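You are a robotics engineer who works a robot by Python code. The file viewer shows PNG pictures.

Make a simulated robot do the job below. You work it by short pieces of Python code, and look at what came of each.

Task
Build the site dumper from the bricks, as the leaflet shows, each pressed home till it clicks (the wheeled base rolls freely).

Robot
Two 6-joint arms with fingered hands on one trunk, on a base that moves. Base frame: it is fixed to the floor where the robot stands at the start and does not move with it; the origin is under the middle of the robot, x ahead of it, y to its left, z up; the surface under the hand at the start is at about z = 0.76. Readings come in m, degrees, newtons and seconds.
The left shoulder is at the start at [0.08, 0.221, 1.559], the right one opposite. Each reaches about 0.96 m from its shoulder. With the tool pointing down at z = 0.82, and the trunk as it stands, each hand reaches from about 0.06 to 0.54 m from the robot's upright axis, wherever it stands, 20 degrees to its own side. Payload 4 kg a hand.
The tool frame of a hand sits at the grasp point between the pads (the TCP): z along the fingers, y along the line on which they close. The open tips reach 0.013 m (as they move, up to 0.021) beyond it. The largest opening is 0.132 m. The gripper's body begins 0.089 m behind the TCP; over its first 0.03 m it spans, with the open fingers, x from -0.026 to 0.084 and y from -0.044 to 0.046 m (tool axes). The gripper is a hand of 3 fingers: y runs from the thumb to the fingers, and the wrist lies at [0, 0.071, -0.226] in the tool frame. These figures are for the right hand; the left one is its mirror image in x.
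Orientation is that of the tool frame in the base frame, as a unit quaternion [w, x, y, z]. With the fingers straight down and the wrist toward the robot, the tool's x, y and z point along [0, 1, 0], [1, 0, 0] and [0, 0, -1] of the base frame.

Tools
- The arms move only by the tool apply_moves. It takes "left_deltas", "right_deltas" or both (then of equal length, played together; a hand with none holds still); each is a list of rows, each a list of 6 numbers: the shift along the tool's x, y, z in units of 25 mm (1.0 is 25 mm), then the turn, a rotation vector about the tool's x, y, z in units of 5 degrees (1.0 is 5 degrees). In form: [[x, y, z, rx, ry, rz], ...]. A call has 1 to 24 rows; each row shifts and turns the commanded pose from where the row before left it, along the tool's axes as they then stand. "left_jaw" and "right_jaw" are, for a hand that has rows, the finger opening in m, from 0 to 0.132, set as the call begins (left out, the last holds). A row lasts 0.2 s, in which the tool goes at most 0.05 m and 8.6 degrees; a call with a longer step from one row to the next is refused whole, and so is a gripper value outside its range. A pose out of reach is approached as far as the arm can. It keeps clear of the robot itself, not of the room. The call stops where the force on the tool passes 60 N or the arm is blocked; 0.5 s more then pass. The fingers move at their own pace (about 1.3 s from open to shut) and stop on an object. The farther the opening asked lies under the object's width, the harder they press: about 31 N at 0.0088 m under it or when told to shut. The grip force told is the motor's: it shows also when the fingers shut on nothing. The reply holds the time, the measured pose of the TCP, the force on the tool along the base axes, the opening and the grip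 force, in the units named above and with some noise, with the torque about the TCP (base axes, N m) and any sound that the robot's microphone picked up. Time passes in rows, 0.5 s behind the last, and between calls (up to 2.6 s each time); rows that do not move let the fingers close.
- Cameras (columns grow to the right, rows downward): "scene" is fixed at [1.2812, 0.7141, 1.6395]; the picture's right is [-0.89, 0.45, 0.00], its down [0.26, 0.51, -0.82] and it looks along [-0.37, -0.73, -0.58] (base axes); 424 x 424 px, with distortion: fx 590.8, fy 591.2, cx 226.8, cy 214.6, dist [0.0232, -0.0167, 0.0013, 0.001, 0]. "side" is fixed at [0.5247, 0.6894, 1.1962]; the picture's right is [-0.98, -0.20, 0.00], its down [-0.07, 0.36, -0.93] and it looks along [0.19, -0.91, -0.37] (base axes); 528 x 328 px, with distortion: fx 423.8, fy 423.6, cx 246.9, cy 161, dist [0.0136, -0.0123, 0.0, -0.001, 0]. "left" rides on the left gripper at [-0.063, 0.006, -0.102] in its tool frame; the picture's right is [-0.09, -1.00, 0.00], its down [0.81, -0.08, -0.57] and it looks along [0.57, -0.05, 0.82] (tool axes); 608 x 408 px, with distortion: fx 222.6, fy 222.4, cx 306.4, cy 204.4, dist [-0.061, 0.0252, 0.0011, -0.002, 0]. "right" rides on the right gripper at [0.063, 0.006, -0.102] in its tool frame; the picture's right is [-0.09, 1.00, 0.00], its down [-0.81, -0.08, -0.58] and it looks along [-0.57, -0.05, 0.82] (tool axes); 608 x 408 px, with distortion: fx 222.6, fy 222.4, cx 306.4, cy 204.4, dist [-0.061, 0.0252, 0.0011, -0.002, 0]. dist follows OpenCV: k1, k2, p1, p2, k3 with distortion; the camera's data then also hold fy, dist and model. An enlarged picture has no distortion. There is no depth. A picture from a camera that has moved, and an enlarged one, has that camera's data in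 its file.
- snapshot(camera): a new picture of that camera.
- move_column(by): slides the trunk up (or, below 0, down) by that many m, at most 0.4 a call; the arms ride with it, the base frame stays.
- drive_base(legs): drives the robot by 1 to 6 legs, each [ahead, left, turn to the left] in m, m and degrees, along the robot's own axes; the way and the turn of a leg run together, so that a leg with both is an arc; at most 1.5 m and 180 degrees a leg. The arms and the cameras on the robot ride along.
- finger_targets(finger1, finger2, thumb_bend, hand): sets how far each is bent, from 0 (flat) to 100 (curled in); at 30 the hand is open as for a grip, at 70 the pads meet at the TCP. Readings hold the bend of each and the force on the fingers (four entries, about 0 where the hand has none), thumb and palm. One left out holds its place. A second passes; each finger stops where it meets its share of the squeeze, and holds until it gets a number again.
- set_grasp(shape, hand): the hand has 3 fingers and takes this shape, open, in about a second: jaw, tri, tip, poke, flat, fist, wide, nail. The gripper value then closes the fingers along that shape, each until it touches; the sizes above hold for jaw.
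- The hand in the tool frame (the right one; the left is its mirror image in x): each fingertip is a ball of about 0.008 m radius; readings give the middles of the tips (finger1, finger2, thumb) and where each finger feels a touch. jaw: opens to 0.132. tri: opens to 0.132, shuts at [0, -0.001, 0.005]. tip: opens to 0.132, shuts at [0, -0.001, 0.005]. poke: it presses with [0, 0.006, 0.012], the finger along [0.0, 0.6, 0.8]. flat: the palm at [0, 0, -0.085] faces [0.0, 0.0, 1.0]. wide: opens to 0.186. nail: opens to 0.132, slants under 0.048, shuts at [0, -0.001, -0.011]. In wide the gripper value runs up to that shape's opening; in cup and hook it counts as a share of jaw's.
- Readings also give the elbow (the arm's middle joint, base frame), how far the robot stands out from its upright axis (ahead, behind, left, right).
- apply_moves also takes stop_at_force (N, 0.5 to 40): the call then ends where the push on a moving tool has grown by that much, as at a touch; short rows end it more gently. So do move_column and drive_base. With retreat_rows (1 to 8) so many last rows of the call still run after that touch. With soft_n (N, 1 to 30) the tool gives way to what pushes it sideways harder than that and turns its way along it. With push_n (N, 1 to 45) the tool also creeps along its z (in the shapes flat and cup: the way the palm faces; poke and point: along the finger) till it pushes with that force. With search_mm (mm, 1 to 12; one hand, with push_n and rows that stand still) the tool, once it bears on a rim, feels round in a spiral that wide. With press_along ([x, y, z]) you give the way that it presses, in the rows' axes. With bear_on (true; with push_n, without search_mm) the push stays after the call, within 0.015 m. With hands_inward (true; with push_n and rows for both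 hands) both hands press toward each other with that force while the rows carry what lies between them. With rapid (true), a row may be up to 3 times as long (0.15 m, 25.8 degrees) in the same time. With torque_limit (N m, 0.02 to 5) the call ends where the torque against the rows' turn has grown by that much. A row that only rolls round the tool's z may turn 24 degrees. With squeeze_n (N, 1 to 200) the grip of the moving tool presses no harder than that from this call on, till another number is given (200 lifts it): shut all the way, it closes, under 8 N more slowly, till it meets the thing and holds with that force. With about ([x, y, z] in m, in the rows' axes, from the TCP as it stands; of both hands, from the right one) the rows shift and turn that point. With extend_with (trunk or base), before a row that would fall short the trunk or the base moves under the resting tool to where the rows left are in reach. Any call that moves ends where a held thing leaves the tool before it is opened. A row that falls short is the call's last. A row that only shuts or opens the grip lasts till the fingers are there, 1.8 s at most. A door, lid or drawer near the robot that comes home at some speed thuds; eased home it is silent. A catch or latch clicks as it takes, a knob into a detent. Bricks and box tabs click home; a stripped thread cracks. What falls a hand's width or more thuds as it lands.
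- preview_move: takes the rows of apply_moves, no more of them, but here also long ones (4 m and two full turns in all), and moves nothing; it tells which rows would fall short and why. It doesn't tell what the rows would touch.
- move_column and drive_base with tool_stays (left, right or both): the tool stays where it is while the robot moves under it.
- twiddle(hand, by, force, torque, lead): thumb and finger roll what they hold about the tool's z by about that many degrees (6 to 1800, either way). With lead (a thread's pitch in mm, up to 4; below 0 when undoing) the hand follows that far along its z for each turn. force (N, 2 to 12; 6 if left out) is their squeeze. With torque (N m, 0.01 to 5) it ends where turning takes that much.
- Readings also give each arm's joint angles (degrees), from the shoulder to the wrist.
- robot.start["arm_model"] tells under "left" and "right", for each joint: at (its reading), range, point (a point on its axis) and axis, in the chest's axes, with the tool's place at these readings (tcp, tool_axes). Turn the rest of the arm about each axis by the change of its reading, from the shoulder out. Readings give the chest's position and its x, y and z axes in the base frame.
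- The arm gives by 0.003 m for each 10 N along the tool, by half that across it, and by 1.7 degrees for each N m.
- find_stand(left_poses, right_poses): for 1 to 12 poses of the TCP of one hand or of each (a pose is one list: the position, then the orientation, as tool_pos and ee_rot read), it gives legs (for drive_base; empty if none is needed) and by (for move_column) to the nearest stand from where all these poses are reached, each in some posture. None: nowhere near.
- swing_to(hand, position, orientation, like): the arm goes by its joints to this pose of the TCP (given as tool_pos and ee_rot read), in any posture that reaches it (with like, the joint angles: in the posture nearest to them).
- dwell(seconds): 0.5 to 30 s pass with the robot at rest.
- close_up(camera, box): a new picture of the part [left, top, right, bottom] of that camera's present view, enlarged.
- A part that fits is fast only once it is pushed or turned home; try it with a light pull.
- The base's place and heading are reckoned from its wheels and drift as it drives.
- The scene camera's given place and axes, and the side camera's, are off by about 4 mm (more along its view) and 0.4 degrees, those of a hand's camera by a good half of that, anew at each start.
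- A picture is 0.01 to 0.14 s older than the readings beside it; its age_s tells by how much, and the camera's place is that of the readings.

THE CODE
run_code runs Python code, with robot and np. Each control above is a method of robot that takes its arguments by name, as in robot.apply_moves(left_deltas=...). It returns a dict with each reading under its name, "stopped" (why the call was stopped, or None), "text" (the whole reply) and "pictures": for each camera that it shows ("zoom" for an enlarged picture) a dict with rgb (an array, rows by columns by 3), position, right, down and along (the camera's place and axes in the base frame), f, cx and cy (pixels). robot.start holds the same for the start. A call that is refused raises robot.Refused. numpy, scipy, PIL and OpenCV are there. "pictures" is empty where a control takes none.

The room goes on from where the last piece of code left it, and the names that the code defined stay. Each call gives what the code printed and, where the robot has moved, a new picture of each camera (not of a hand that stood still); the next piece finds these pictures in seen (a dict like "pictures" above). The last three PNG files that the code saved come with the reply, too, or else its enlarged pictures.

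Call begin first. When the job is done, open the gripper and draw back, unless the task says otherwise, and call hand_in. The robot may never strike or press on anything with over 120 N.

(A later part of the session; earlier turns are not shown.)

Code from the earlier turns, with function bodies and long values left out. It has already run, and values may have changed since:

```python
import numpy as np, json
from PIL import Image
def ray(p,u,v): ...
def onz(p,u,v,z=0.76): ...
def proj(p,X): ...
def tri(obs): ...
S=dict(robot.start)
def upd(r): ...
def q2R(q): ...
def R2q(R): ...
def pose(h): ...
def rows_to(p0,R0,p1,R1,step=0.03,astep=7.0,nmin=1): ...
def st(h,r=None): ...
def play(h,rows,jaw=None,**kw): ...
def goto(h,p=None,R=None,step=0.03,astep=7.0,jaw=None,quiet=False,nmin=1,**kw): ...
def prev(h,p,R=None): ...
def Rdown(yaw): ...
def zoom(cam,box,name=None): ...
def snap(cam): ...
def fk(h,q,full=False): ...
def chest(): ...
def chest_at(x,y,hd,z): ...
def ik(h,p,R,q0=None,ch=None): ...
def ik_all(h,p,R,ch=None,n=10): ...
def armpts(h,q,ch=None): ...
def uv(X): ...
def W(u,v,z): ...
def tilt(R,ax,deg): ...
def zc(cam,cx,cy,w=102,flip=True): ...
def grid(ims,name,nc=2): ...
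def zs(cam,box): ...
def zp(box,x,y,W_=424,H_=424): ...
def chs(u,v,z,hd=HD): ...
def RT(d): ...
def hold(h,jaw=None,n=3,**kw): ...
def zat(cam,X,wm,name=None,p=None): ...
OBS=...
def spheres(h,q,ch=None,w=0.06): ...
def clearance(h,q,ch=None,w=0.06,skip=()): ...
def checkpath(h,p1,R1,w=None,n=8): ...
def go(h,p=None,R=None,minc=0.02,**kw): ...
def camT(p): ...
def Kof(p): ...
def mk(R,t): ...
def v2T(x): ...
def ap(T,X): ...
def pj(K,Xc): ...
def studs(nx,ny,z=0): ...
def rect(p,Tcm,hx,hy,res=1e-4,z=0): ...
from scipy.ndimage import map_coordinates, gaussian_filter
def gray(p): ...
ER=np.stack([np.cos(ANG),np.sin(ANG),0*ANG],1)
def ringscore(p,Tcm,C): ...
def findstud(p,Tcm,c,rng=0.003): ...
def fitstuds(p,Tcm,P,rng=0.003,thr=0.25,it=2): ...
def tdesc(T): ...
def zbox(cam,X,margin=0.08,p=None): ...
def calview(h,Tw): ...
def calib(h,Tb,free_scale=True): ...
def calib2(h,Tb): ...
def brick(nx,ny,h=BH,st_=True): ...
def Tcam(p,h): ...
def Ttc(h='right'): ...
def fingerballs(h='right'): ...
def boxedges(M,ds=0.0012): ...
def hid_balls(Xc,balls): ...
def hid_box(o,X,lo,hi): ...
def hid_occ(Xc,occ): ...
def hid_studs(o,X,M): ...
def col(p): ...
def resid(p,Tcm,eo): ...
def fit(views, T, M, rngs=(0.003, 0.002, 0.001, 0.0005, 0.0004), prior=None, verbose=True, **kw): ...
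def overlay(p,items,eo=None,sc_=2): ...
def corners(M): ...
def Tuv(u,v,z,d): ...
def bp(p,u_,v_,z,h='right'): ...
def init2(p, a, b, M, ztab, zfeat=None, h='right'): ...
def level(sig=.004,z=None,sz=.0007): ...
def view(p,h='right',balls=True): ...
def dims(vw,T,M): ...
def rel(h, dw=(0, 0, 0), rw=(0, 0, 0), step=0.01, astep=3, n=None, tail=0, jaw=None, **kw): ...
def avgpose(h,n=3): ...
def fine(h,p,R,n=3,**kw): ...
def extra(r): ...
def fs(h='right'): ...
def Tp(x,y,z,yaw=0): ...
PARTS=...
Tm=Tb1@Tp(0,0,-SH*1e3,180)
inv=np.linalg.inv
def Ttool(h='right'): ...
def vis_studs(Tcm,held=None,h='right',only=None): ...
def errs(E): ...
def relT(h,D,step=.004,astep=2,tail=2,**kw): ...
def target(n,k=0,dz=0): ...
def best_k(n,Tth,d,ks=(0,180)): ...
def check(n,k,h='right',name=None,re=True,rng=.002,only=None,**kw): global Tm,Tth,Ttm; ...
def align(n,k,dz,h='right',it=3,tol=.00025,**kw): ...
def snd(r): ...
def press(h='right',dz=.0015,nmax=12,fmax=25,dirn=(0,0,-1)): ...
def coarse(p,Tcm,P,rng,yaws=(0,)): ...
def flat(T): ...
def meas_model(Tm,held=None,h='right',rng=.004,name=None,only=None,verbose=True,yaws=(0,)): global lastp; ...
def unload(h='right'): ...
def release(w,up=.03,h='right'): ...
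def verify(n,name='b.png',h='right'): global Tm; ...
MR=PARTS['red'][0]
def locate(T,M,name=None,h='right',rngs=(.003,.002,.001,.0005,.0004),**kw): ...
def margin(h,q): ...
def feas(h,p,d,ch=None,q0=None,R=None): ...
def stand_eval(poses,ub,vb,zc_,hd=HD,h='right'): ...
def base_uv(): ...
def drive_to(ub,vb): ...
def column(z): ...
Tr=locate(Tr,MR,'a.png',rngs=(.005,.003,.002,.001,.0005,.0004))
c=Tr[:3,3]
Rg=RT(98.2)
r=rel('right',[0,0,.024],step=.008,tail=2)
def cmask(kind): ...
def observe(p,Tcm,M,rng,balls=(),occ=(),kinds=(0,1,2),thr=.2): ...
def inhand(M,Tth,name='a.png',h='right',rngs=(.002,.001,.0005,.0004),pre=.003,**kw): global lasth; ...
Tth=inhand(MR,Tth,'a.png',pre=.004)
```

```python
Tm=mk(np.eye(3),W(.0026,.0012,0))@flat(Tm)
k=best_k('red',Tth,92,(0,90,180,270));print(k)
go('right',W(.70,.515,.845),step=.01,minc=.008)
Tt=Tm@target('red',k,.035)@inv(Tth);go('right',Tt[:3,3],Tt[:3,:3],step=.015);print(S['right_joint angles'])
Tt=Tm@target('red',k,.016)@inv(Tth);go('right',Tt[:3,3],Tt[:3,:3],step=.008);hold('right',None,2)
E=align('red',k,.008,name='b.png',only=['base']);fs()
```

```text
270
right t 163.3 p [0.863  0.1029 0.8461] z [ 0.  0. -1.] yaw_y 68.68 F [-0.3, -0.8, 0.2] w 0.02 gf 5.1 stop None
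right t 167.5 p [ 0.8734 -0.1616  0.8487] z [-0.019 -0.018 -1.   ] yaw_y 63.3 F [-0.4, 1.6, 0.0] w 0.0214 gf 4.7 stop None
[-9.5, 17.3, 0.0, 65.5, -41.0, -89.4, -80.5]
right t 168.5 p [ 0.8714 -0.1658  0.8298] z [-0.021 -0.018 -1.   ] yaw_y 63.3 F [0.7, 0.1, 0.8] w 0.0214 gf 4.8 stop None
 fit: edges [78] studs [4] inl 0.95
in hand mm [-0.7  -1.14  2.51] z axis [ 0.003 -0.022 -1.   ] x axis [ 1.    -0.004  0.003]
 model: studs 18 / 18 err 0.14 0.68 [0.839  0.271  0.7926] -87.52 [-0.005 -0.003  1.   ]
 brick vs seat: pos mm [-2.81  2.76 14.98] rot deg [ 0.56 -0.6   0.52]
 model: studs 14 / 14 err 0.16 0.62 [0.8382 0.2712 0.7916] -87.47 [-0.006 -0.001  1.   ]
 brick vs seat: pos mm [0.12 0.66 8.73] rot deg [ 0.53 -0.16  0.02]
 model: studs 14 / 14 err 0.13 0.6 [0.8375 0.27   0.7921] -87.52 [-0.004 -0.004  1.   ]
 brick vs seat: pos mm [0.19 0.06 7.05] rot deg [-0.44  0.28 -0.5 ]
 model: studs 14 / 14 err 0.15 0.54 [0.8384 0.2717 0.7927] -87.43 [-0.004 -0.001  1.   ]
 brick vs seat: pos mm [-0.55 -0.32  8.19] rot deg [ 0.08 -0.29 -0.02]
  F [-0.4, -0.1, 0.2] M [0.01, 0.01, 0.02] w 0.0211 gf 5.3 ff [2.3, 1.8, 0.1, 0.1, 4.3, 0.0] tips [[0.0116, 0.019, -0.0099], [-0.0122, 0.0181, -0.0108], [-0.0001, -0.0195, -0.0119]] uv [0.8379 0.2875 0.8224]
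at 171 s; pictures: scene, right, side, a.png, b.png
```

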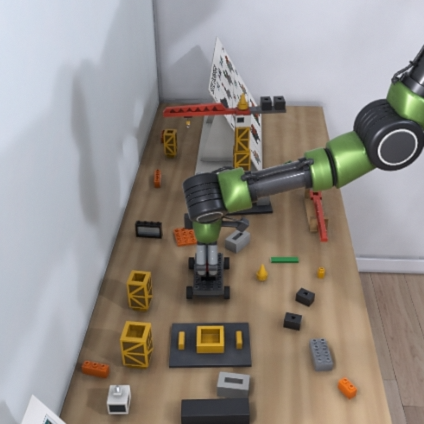

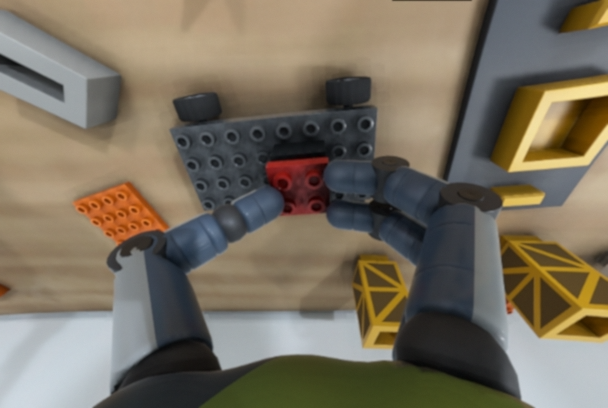

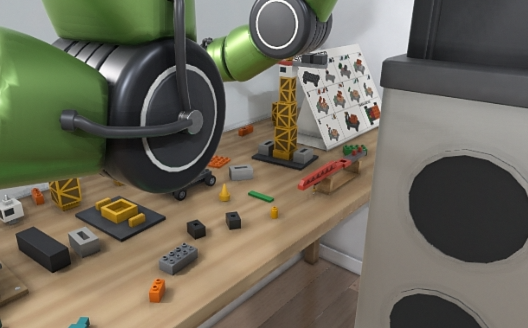

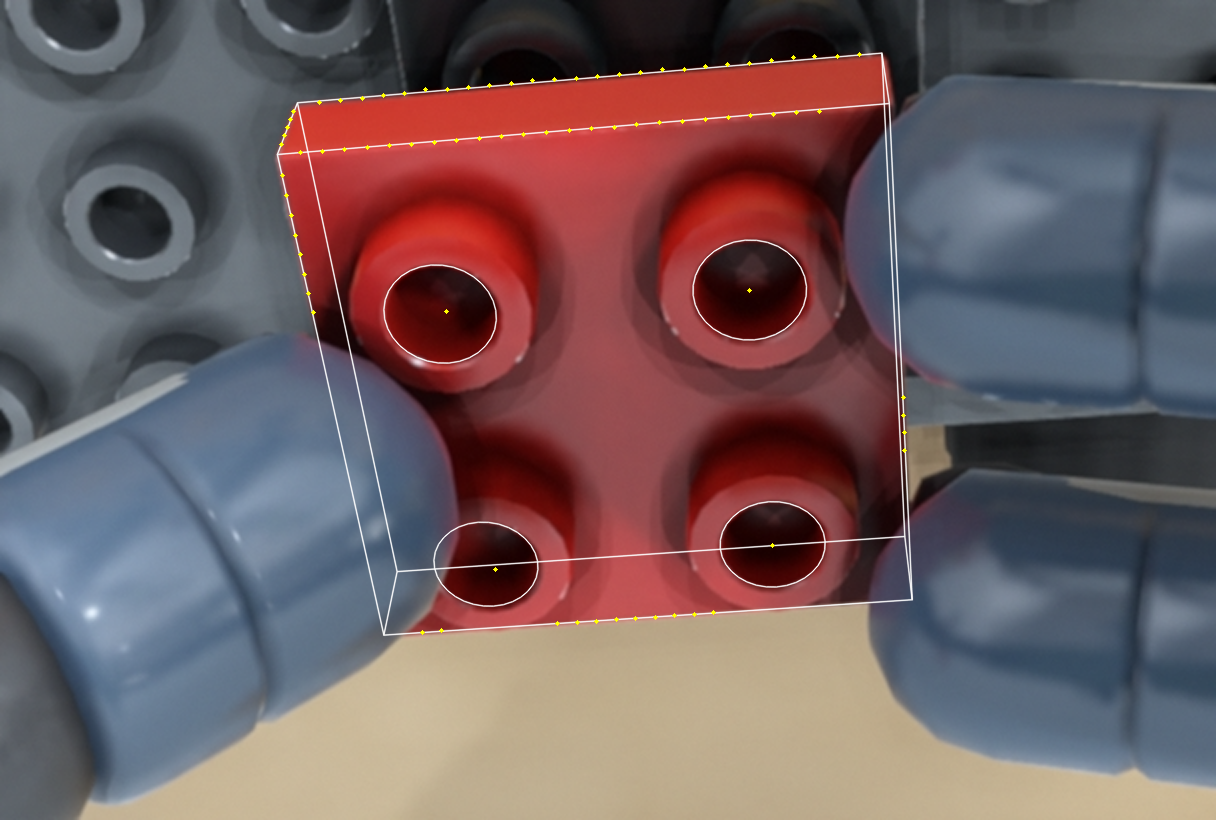

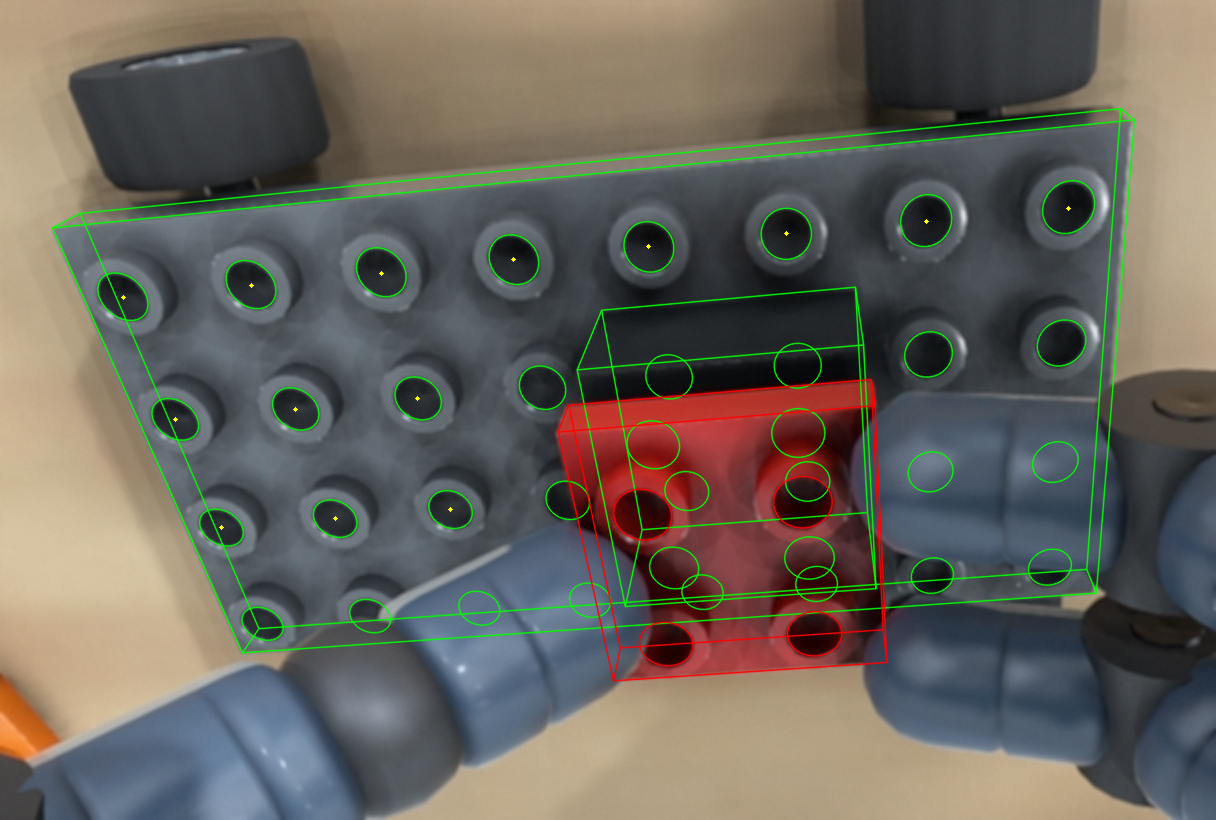

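```python
def lower(E,dz,h='right',**kw):
    Rm=Tm[:3,:3]@target(cur,k)[:3,:3]
    r=rel(h,Rm@np.array([-E[0,3],-E[1,3],0])+[0,0,dz-E[2,3]],step=.002,tail=2,**kw);return r
cur='red'
r=lower(E,.0055,stop_at_force=2);E=check('red',k,re=False,only=['base'])
r=rel('right',[0,0,-.004],step=.001,tail=2,stop_at_force=2);fs();print(snd(r))
E=check('red',k,name='b.png',only=['base'])
```

```text
model: studs 13 / 13 err 0.14 0.57 [0.838  0.2704 0.7919] -87.44 [-0.006 -0.001  1.   ]
 brick vs seat: pos mm [ 1.14 -0.33  5.5 ] rot deg [ 0.11 -0.27 -0.03]
STOPPED stopped in row 4 (right hand): the force on the tool changed by as much as was asked; the commanded pose now lies on the row's line, as far along as the tool got
  F [-0.8, 0.0, -0.2] M [0.03, 0.0, 0.04] w 0.0211 gf 4.9 ff [2.6, 1.6, 0.1, 0.0, 4.5, 0.0] tips [[0.0118, 0.0193, -0.0113], [-0.0122, 0.0181, -0.0108], [-0.0001, -0.0195, -0.0119]] uv [0.8366 0.287  0.8179]
["stopped in row 4 (right hand): the force on the tool changed by as much as was asked; the commanded pose now lies on the row's line, as far along as the tool got"]
 fit: edges [80] studs [3] inl 0.97
in hand mm [-0.43 -1.25  2.12] z axis [-0.005 -0.028 -1.   ] x axis [ 1.    -0.004 -0.005]
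 model: studs 13 / 13 err 0.14 0.63 [0.8398 0.2705 0.7908] -87.58 [-0.005 -0.002  1.   ]
 brick vs seat: pos mm [ 0.77 -0.76  4.21] rot deg [-0.23 -0.81 -0.09]
at 174 s; pictures: scene, right, side, a.png, b.png
```

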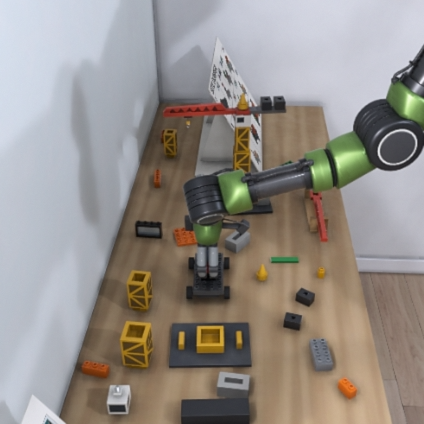

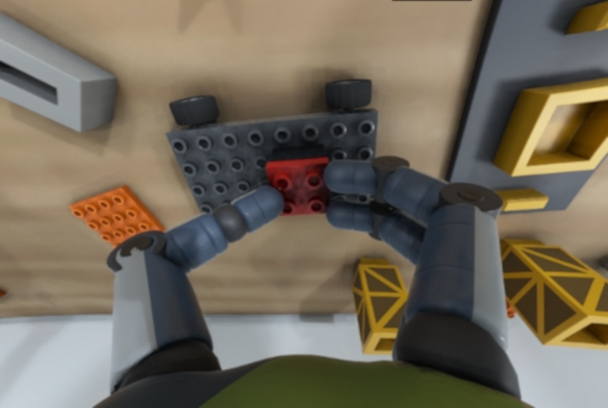

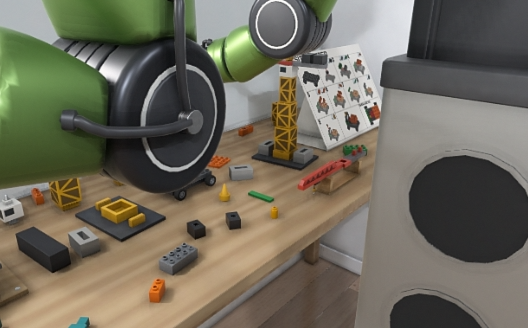

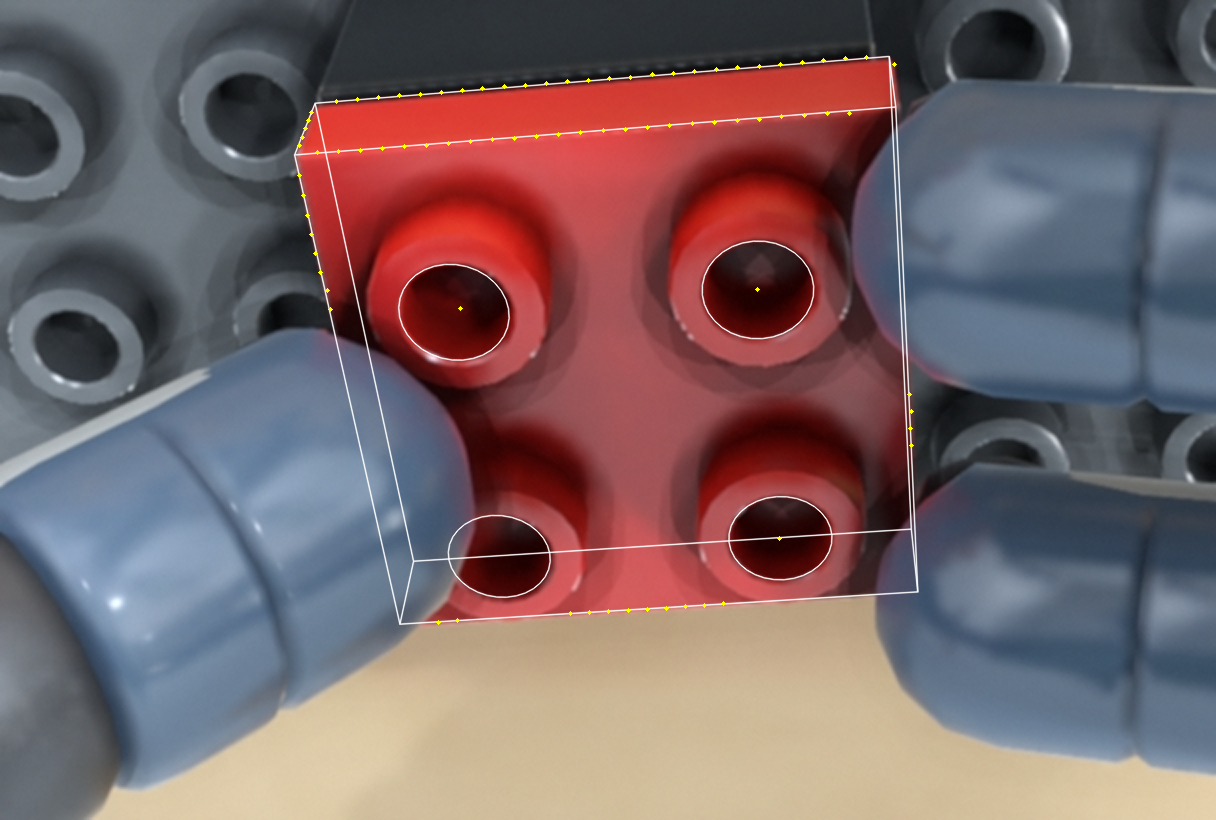

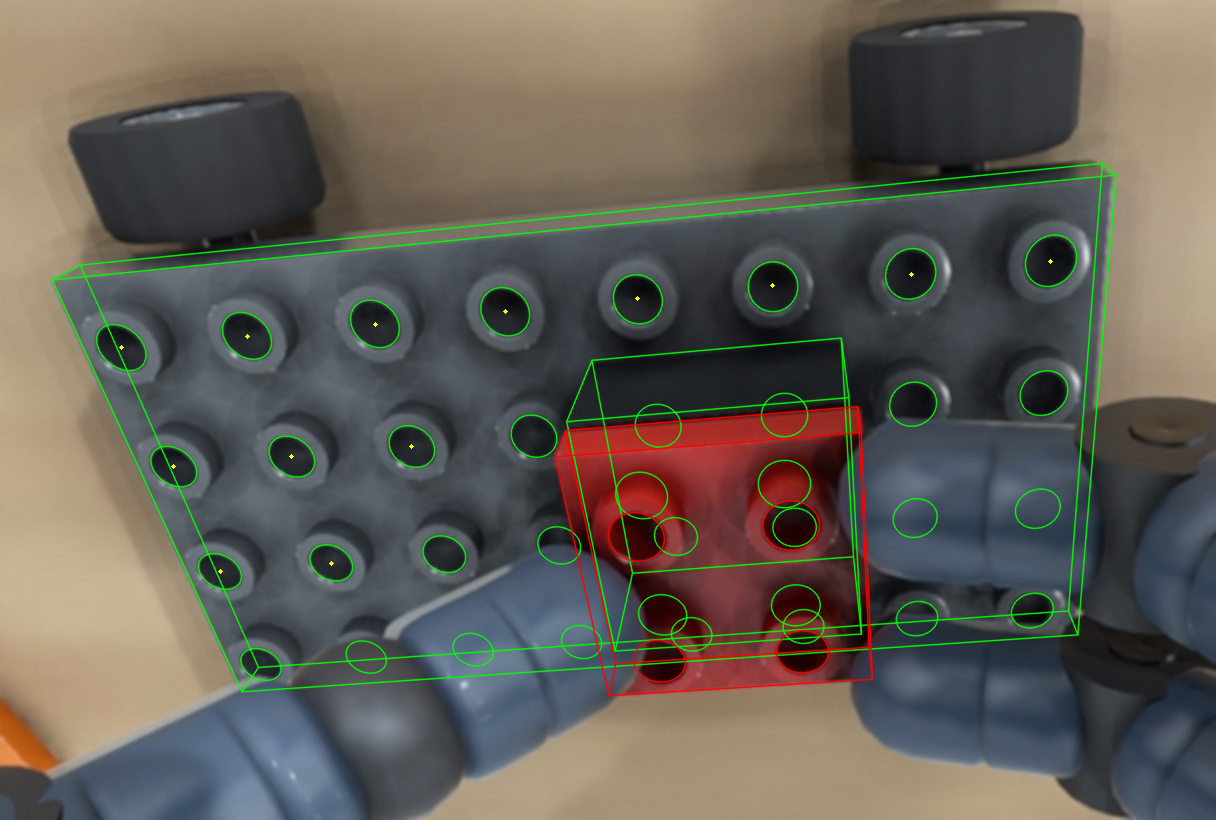

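```python
r=lower(E,E[2,3]);E=check('red',k,re=False,only=['base'])
r=hold('right',0.0,3,squeeze_n=10);fs()
r=press(fmax=14)
E=check('red',k,name='b.png',only=['base'])
```

```text
model: studs 13 / 13 err 0.16 0.57 [0.8383 0.2694 0.7919] -87.43 [-0.004 -0.002  1.   ]
 brick vs seat: pos mm [ 0.64 -0.63  4.19] rot deg [-0.28 -0.72 -0.08]
  F [-0.7, 0.2, 1.6] M [0.02, 0.0, 0.01] w 0.021 gf 10.0 ff [4.6, 3.7, 0.1, 0.0, 8.8, 0.1] tips [[0.0123, 0.0189, -0.0098], [-0.0122, 0.0181, -0.0108], [-0.0001, -0.0195, -0.0119]] uv [0.8362 0.2872 0.8177]
0 z 0.8176 F [1.4, 0.7, 2.7] w 0.021 tipz [-0.0098, -0.0108, -0.0119] []
1 z 0.8173 F [-0.6, 0.3, 6.5] w 0.0201 tipz [-0.0099, -0.0108, -0.012] []
2 z 0.8172 F [-1.9, 0.5, 8.4] w 0.0202 tipz [-0.0105, -0.0108, -0.0136] []
3 z 0.8172 F [-2.4, 1.3, 13.1] w 0.0212 tipz [-0.0108, -0.0108, -0.0136] []
4 z 0.8168 F [-3.0, 2.1, 15.4] w 0.0215 tipz [-0.0114, -0.0108, -0.0136] []
 fit: edges [76] studs [3] inl 0.96
in hand mm [-0.39 -1.7   1.08] z axis [-0.001 -0.032 -0.999] x axis [ 1.    -0.009 -0.001]
 model: studs 14 / 14 err 0.15 0.56 [0.8393 0.2704 0.7919] -87.44 [-0.005 -0.005  1.   ]
 brick vs seat: pos mm [ 0.62 -0.6   3.99] rot deg [-0.23 -0.27  0.29]
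at 179 s; pictures: scene, side, a.png, b.png
```

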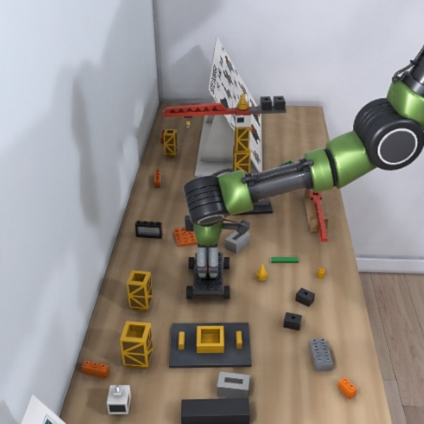

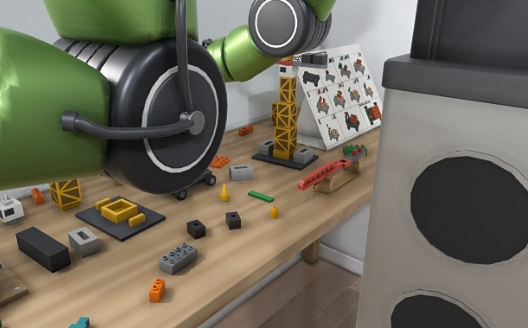

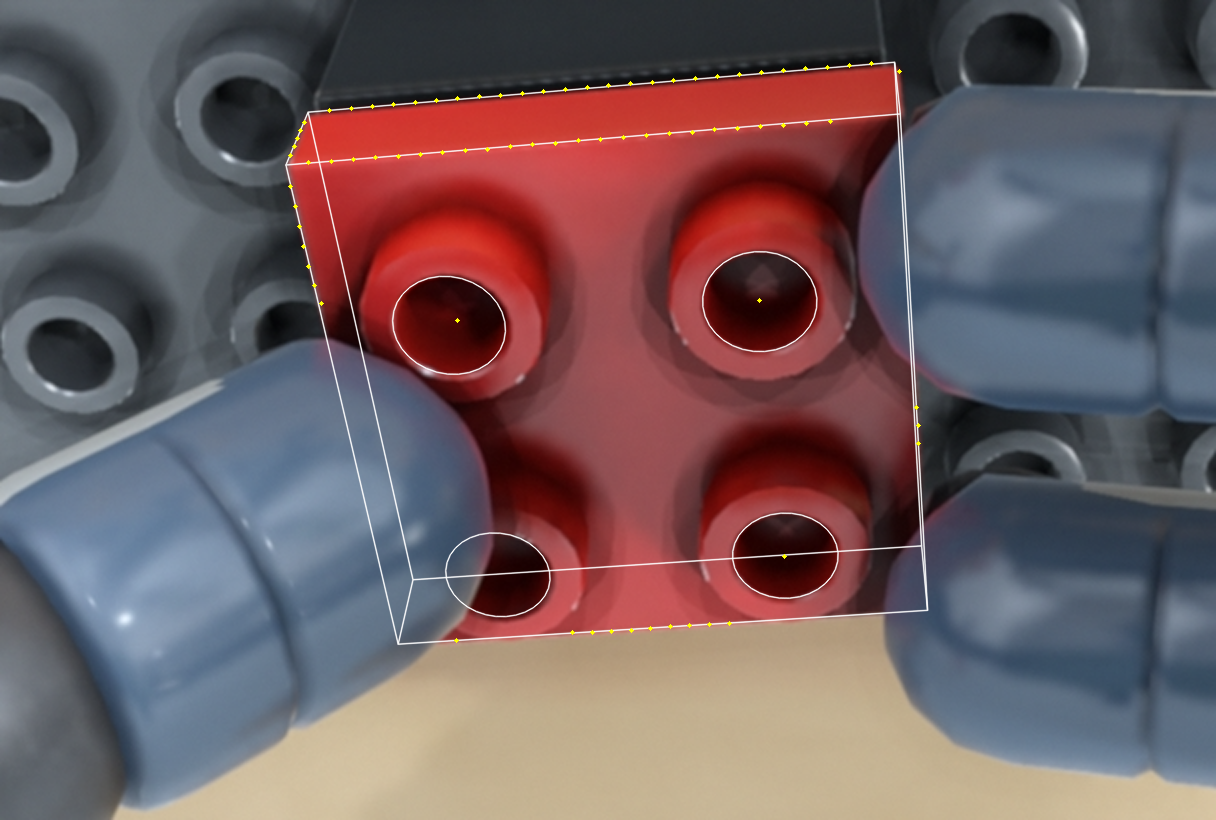

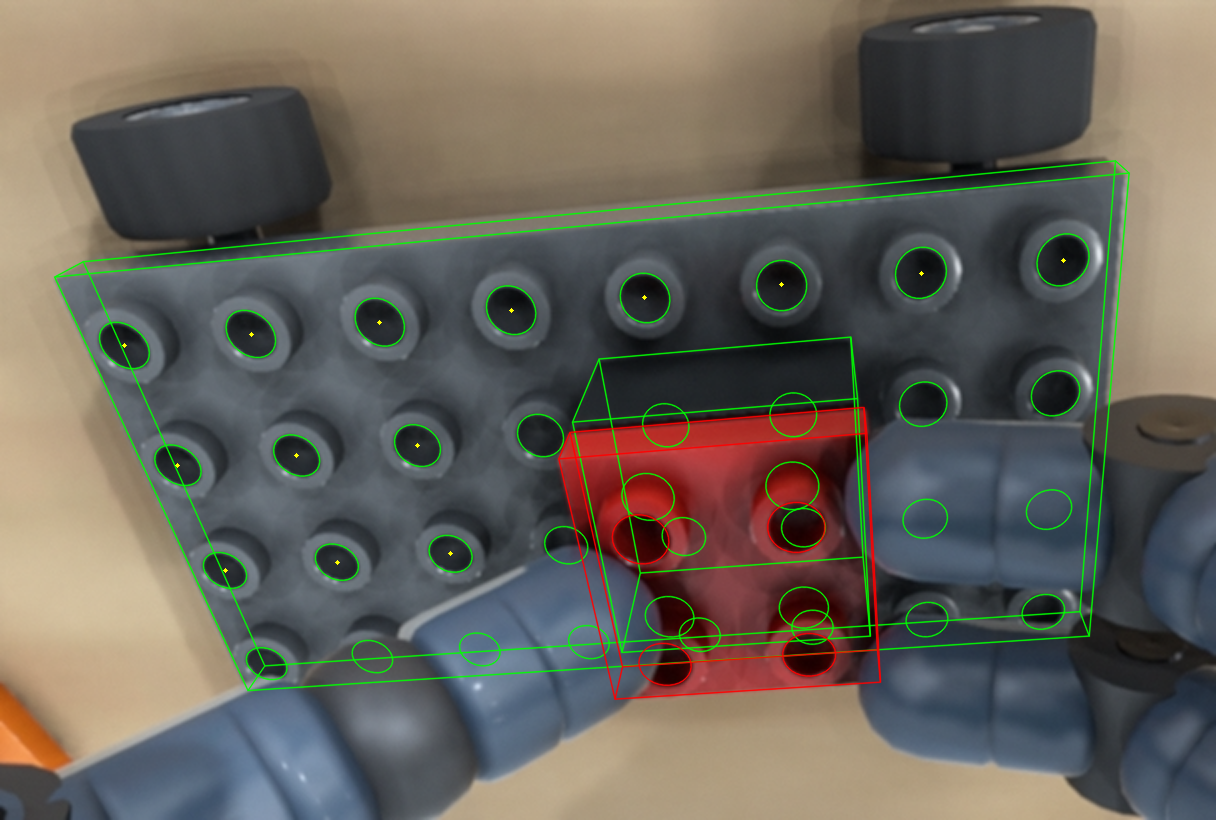

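```python
unload();rel('right',[0,0,.005],step=.002,tail=2);fs()
E=check('red',k,only=['base'])
def Rcur(): return Tm[:3,:3]@target(cur,k)[:3,:3]
def hop(E,dz,up=.004,gain=1.,h='right',rot=False):
    # up, sideways correction, then down: always arrive from above
    p0,R0=pose(h);c=Rcur()@np.array([-E[0,3],-E[1,3],0])*gain
    a=R0.T@(c+[0,0,up]);b=R0.T@np.array([0,0,dz-E[2,3]-up])
    rows=[list(a/2/.025)+[0,0,0]]*2+[[0]*6]+[list(b/4/.025)+[0,0,0]]*4+[[0]*6]*2
    return play(h,[[float(x) for x in r] for r in rows])
for i in range(5):
    hop(E,.0058);E=check('red',k,re=False,only=['base'])
```

```text
F [0.2, -0.7, -0.7] M [-0.02, 0.01, -0.02] w 0.0181 gf 9.7 ff [4.7, 2.3, 0.0, 0.1, 10.4, 0.0] tips [[0.0121, 0.019, -0.0102], [-0.0122, 0.0151, -0.0129], [-0.0001, -0.0157, -0.0127]] uv [0.8378 0.2882 0.8212]
 fit: edges [80] studs [1] inl 0.98
in hand mm [-0.28 -2.39  2.36] z axis [-0.012 -0.006 -1.   ] x axis [ 1.    -0.018 -0.012]
 model: studs 15 / 15 err 0.15 0.6 [0.8383 0.2692 0.7913] -86.72 [-0.004 -0.004  1.   ]
 brick vs seat: pos mm [-0.2  -0.89  7.18] rot deg [ 1.   -1.15  0.01]
 model: studs 15 / 15 err 0.14 0.61 [0.8383 0.2692 0.7911] -86.74 [-0.003 -0.003  1.   ]
 brick vs seat: pos mm [-0.04 -0.21  7.13] rot deg [ 0.95 -1.15  0.03]
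 model: studs 14 / 14 err 0.11 0.64 [0.838  0.2696 0.792 ] -86.79 [-0.006 -0.     1.   ]
 brick vs seat: pos mm [0.38 1.25 5.25] rot deg [ 0.96 -1.25  0.01]
 model: studs 14 / 14 err 0.16 0.56 [0.8388 0.2693 0.7931] -86.77 [-0.006 -0.004  1.   ]
 brick vs seat: pos mm [0.65 0.23 5.47] rot deg [ 1.   -1.16 -0.  ]
 model: studs 15 / 15 err 0.13 0.62 [0.8378 0.2701 0.7919] -86.73 [-0.004 -0.001  1.   ]
 brick vs seat: pos mm [-1.   -0.02  6.43] rot deg [ 0.95 -1.14  0.02]
 model: studs 14 / 14 err 0.16 0.6 [0.8382 0.2695 0.7918] -86.74 [-0.003 -0.003  1.   ]
 brick vs seat: pos mm [0.89 0.48 5.49] rot deg [ 0.95 -1.17  0.01]
at 191 s; pictures: scene, right, side, 325_zoom.png, 328_zoom.png, 331_zoom.png
```

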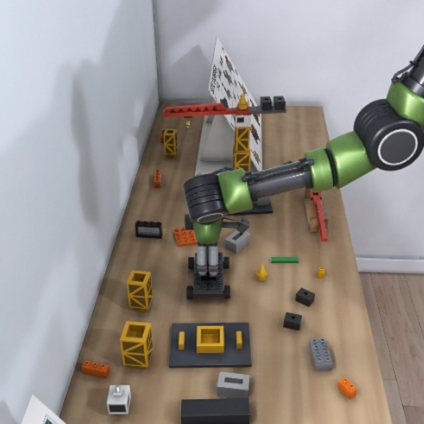

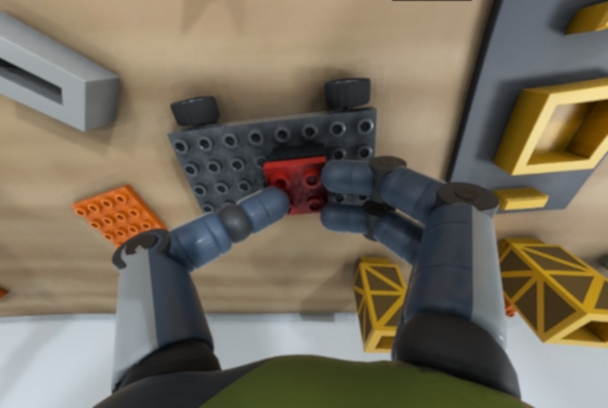

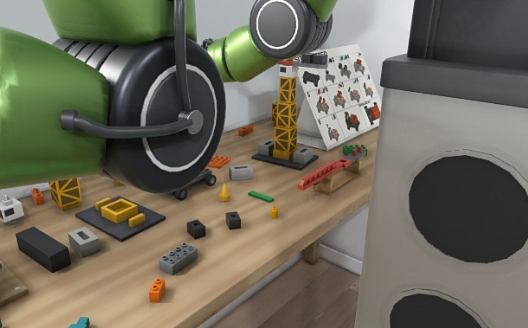

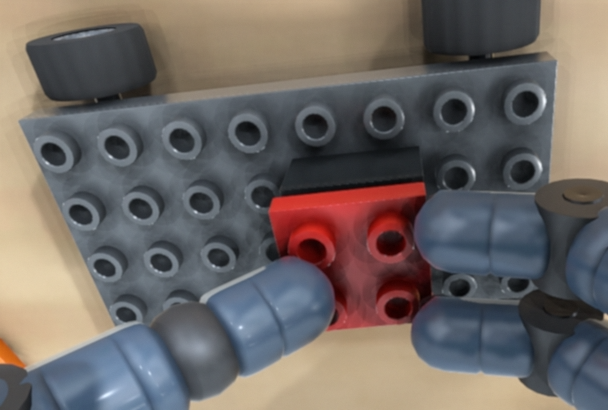

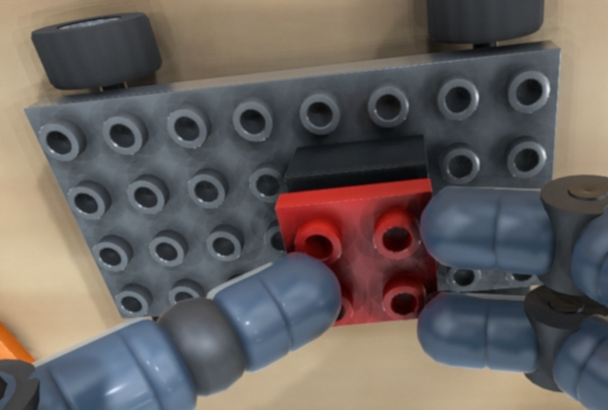

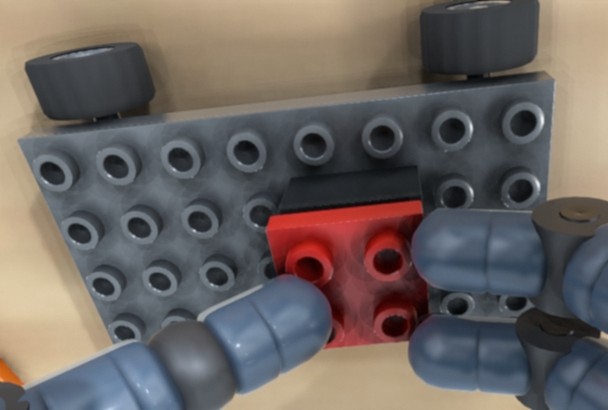

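```python
def nudge(E,dz=None,h='right',gain=1.,**kw):
    c=Rcur()@np.array([-E[0,3],-E[1,3],0])*gain+[0,0,0 if dz is None else dz-E[2,3]]
    return rel(h,c,n=1,tail=2,**kw)
for i in range(5):
    nudge(E,.0055);E=check('red',k,re=False,only=['base'])
for i in range(2):
    hold('right',None,2);E=check('red',k,re=False,only=['base'])
E=check('red',k,name='b.png',only=['base'])
```

```text
model: studs 15 / 15 err 0.17 0.61 [0.8378 0.2692 0.7919] -86.74 [-0.004 -0.004  1.   ]
 brick vs seat: pos mm [-0.31 -0.05  5.14] rot deg [ 0.98 -1.13  0.  ]
 model: studs 15 / 15 err 0.15 0.62 [0.8378 0.2692 0.7918] -86.75 [-0.004 -0.003  1.   ]
 brick vs seat: pos mm [-0.31  0.34  4.8 ] rot deg [ 0.93 -1.12  0.01]
 model: studs 15 / 15 err 0.13 0.58 [0.8379 0.2691 0.7919] -86.76 [-0.004 -0.002  1.   ]
 brick vs seat: pos mm [-0.23 -0.16  6.14] rot deg [ 0.9  -1.11  0.03]
 model: studs 15 / 15 err 0.13 0.61 [0.8389 0.2698 0.7925] -86.79 [-0.005 -0.002  1.   ]
 brick vs seat: pos mm [-0.11 -0.67  5.48] rot deg [ 0.95 -1.13  0.03]
 model: studs 15 / 15 err 0.15 0.59 [0.8389 0.2698 0.7926] -86.78 [-0.006 -0.003  1.   ]
 brick vs seat: pos mm [-0.09 -0.13  5.82] rot deg [ 0.98 -1.15  0.  ]
 model: studs 15 / 15 err 0.14 0.65 [0.8389 0.2698 0.7925] -86.76 [-0.006 -0.003  1.   ]
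 brick vs seat: pos mm [-0.05 -0.13  5.74] rot deg [ 1.02 -1.15 -0.02]
 model: studs 15 / 15 err 0.16 0.59 [0.8388 0.2698 0.7925] -86.78 [-0.005 -0.003  1.   ]
 brick vs seat: pos mm [-0.02 -0.12  5.8 ] rot deg [ 0.95 -1.12  0.  ]
 fit: edges [80] studs [1] inl 0.99
in hand mm [-0.29 -2.4   2.38] z axis [-0.012 -0.004 -1.   ] x axis [ 1.    -0.019 -0.012]
 model: studs 15 / 15 err 0.13 0.63 [0.8388 0.2698 0.7925] -86.77 [-0.006 -0.003  1.   ]
 brick vs seat: pos mm [-0.04 -0.12  5.75] rot deg [ 1.09 -1.12  0.08]
at 195 s; pictures: scene, side, a.png, b.png
```

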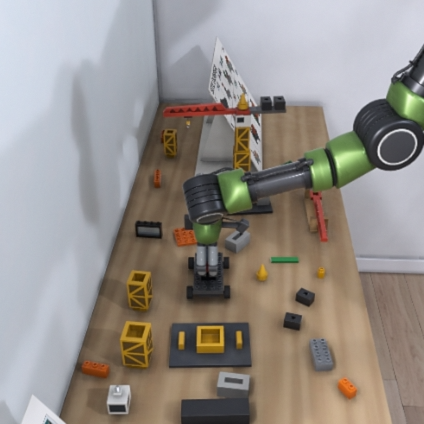

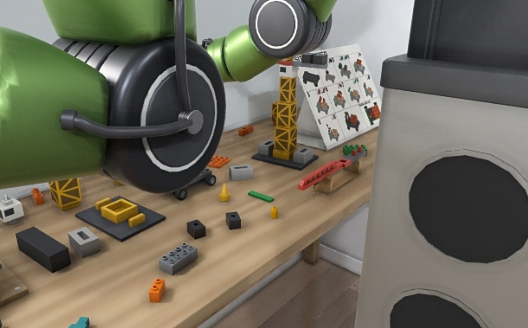

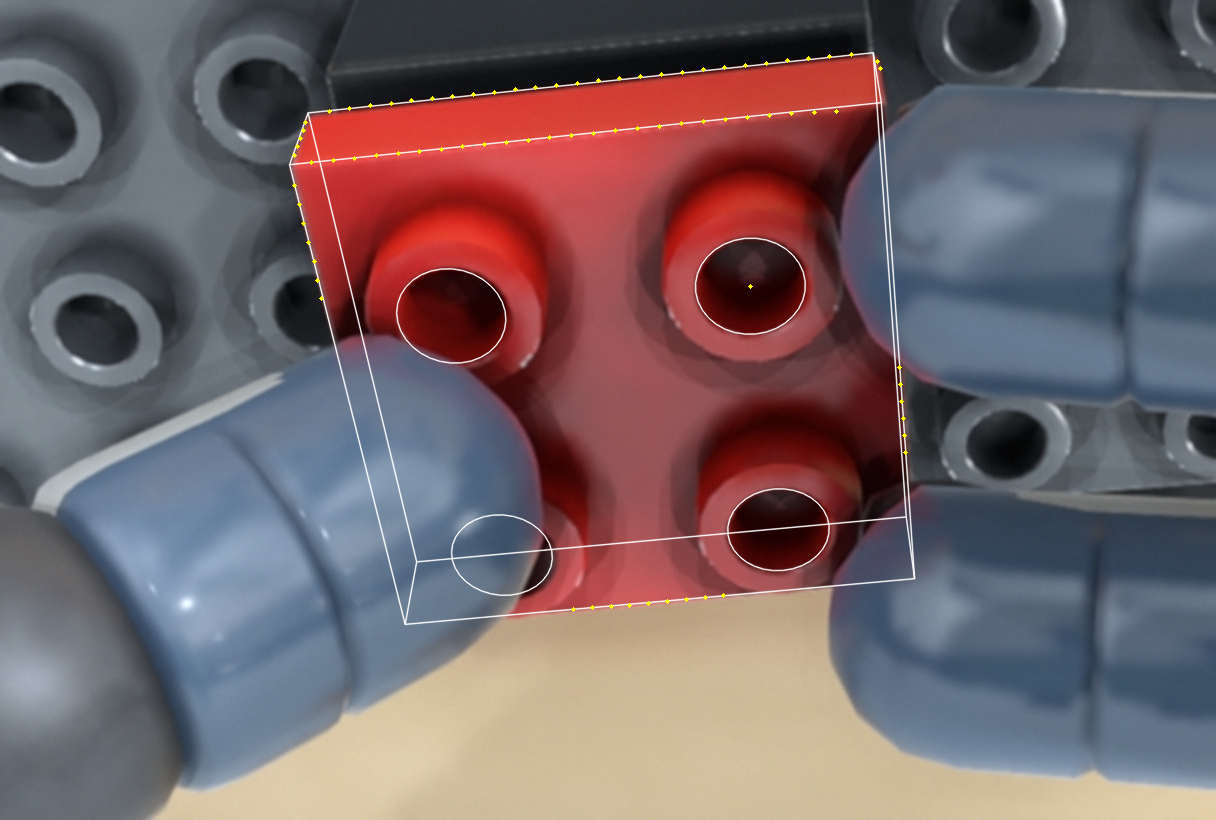

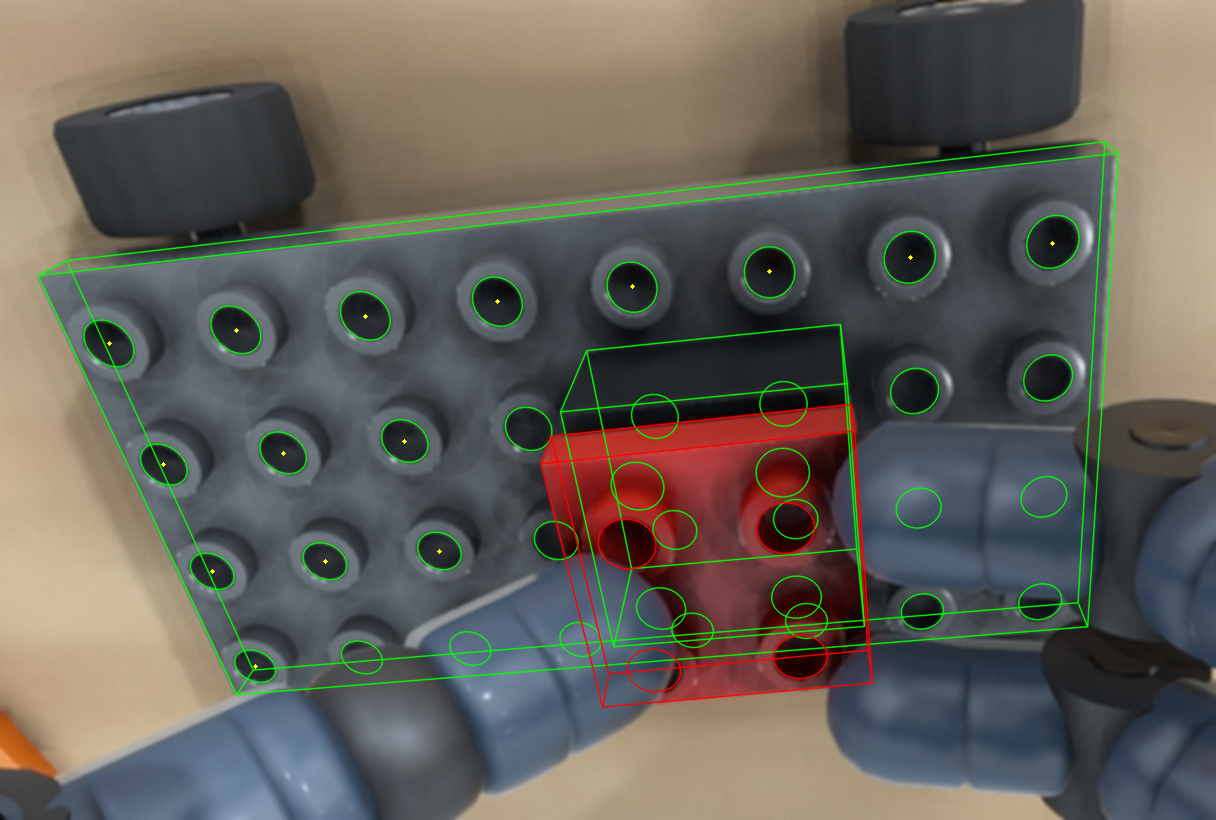

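```python
def push(F,n=5,h='right',**kw):
    d=pose(h)[1].T@np.array([0,0,-1.])
    r=hold(h,None,n,push_n=F,press_along=[float(x) for x in d],**kw)
    print('push',F,'z %.4f'%S[h+'_tool_pos'][2],'F',S[h+'_contact_force'],'w',S[h+'_grip_width'],snd(r));return r
r=push(3);E=check('red',k,only=['base'])
r=push(12,8);E=check('red',k,name='b.png',only=['base'])
```

```text
push 3 z 0.8170 F [0.5, 0.5, 4.0] w 0.0182 []
 fit: edges [80] studs [2] inl 0.96
in hand mm [-0.34 -2.36  2.28] z axis [-0.006 -0.005 -1.   ] x axis [ 1.    -0.022 -0.006]
 model: studs 14 / 14 err 0.12 0.58 [0.8379 0.2689 0.792 ] -86.47 [-0.006 -0.004  1.   ]
 brick vs seat: pos mm [-0.29  0.09  3.11] rot deg [ 1.04 -0.82 -0.02]
push 12 z 0.8136 F [-2.1, 1.0, 9.5] w 0.0192 []
 fit: edges [75] studs [1] inl 1.0
in hand mm [-0.17 -1.92  1.34] z axis [-0.012  0.012 -1.   ] x axis [ 1.    -0.024 -0.013]
 model: studs 14 / 15 err 0.15 0.52 [0.8385 0.2703 0.7919] -86.47 [-0.004 -0.003  1.   ]
 brick vs seat: pos mm [-0.25  0.14  1.34] rot deg [ 2.09 -1.07  0.12]
at 199 s; pictures: scene, right, side, a.png, b.png
```

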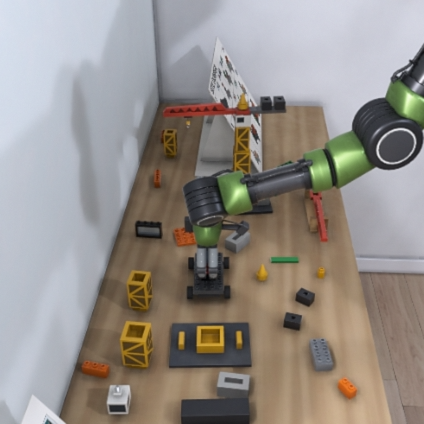

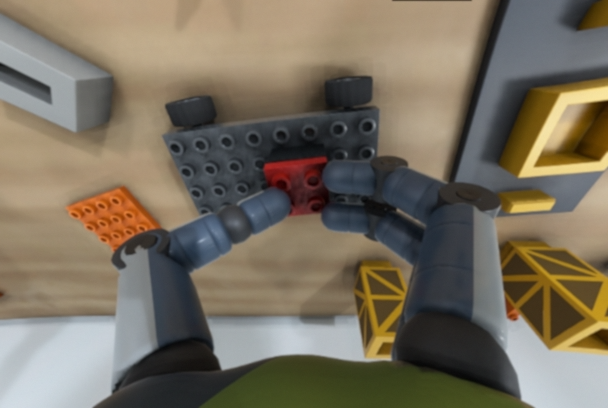

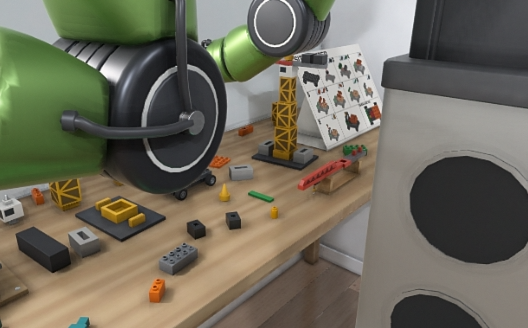

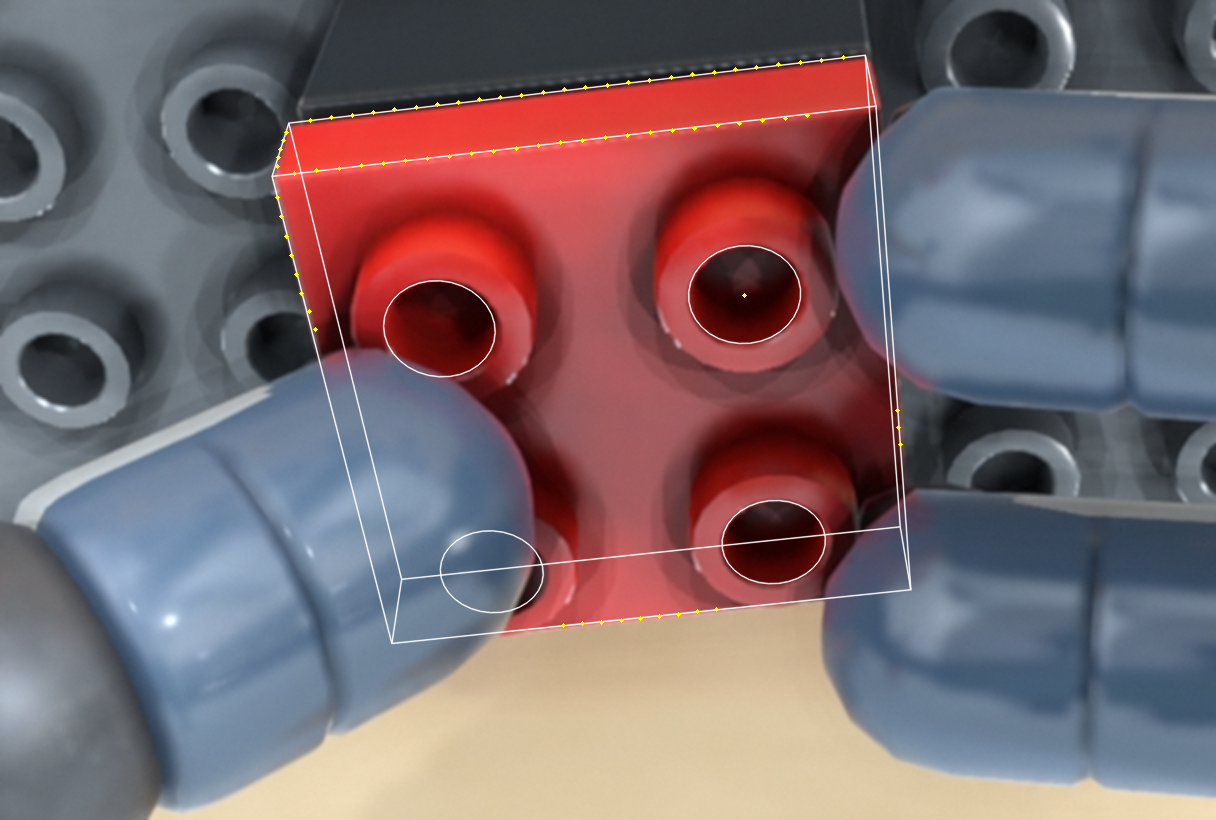

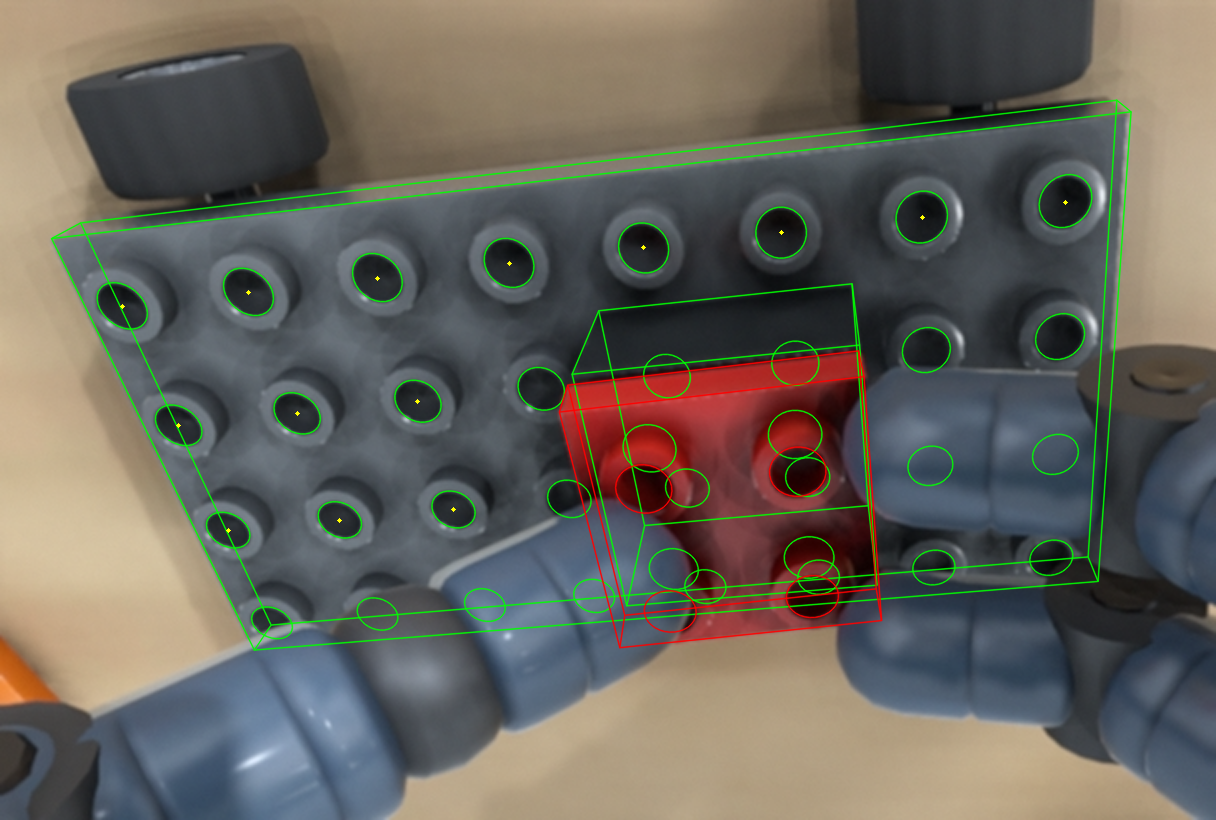

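```python
r=push(17,10);E=check('red',k,name='b.png',only=['base'])
```

```text
push 17 z 0.8126 F [-3.5, 2.0, 17.7] w 0.0204 ['heard: click']
 fit: edges [75] studs [1] inl 1.0
in hand mm [-0.28 -2.06  0.76] z axis [-0.001 -0.016 -1.   ] x axis [ 1.    -0.023 -0.001]
 model: studs 14 / 14 err 0.14 0.47 [0.8379 0.2717 0.7917] -86.52 [-0.004 -0.003  1.   ]
 brick vs seat: pos mm [-0.35  0.22 -0.23] rot deg [ 0.51 -0.26 -0.02]
at 201 s; pictures: scene, side, a.png, b.png
```

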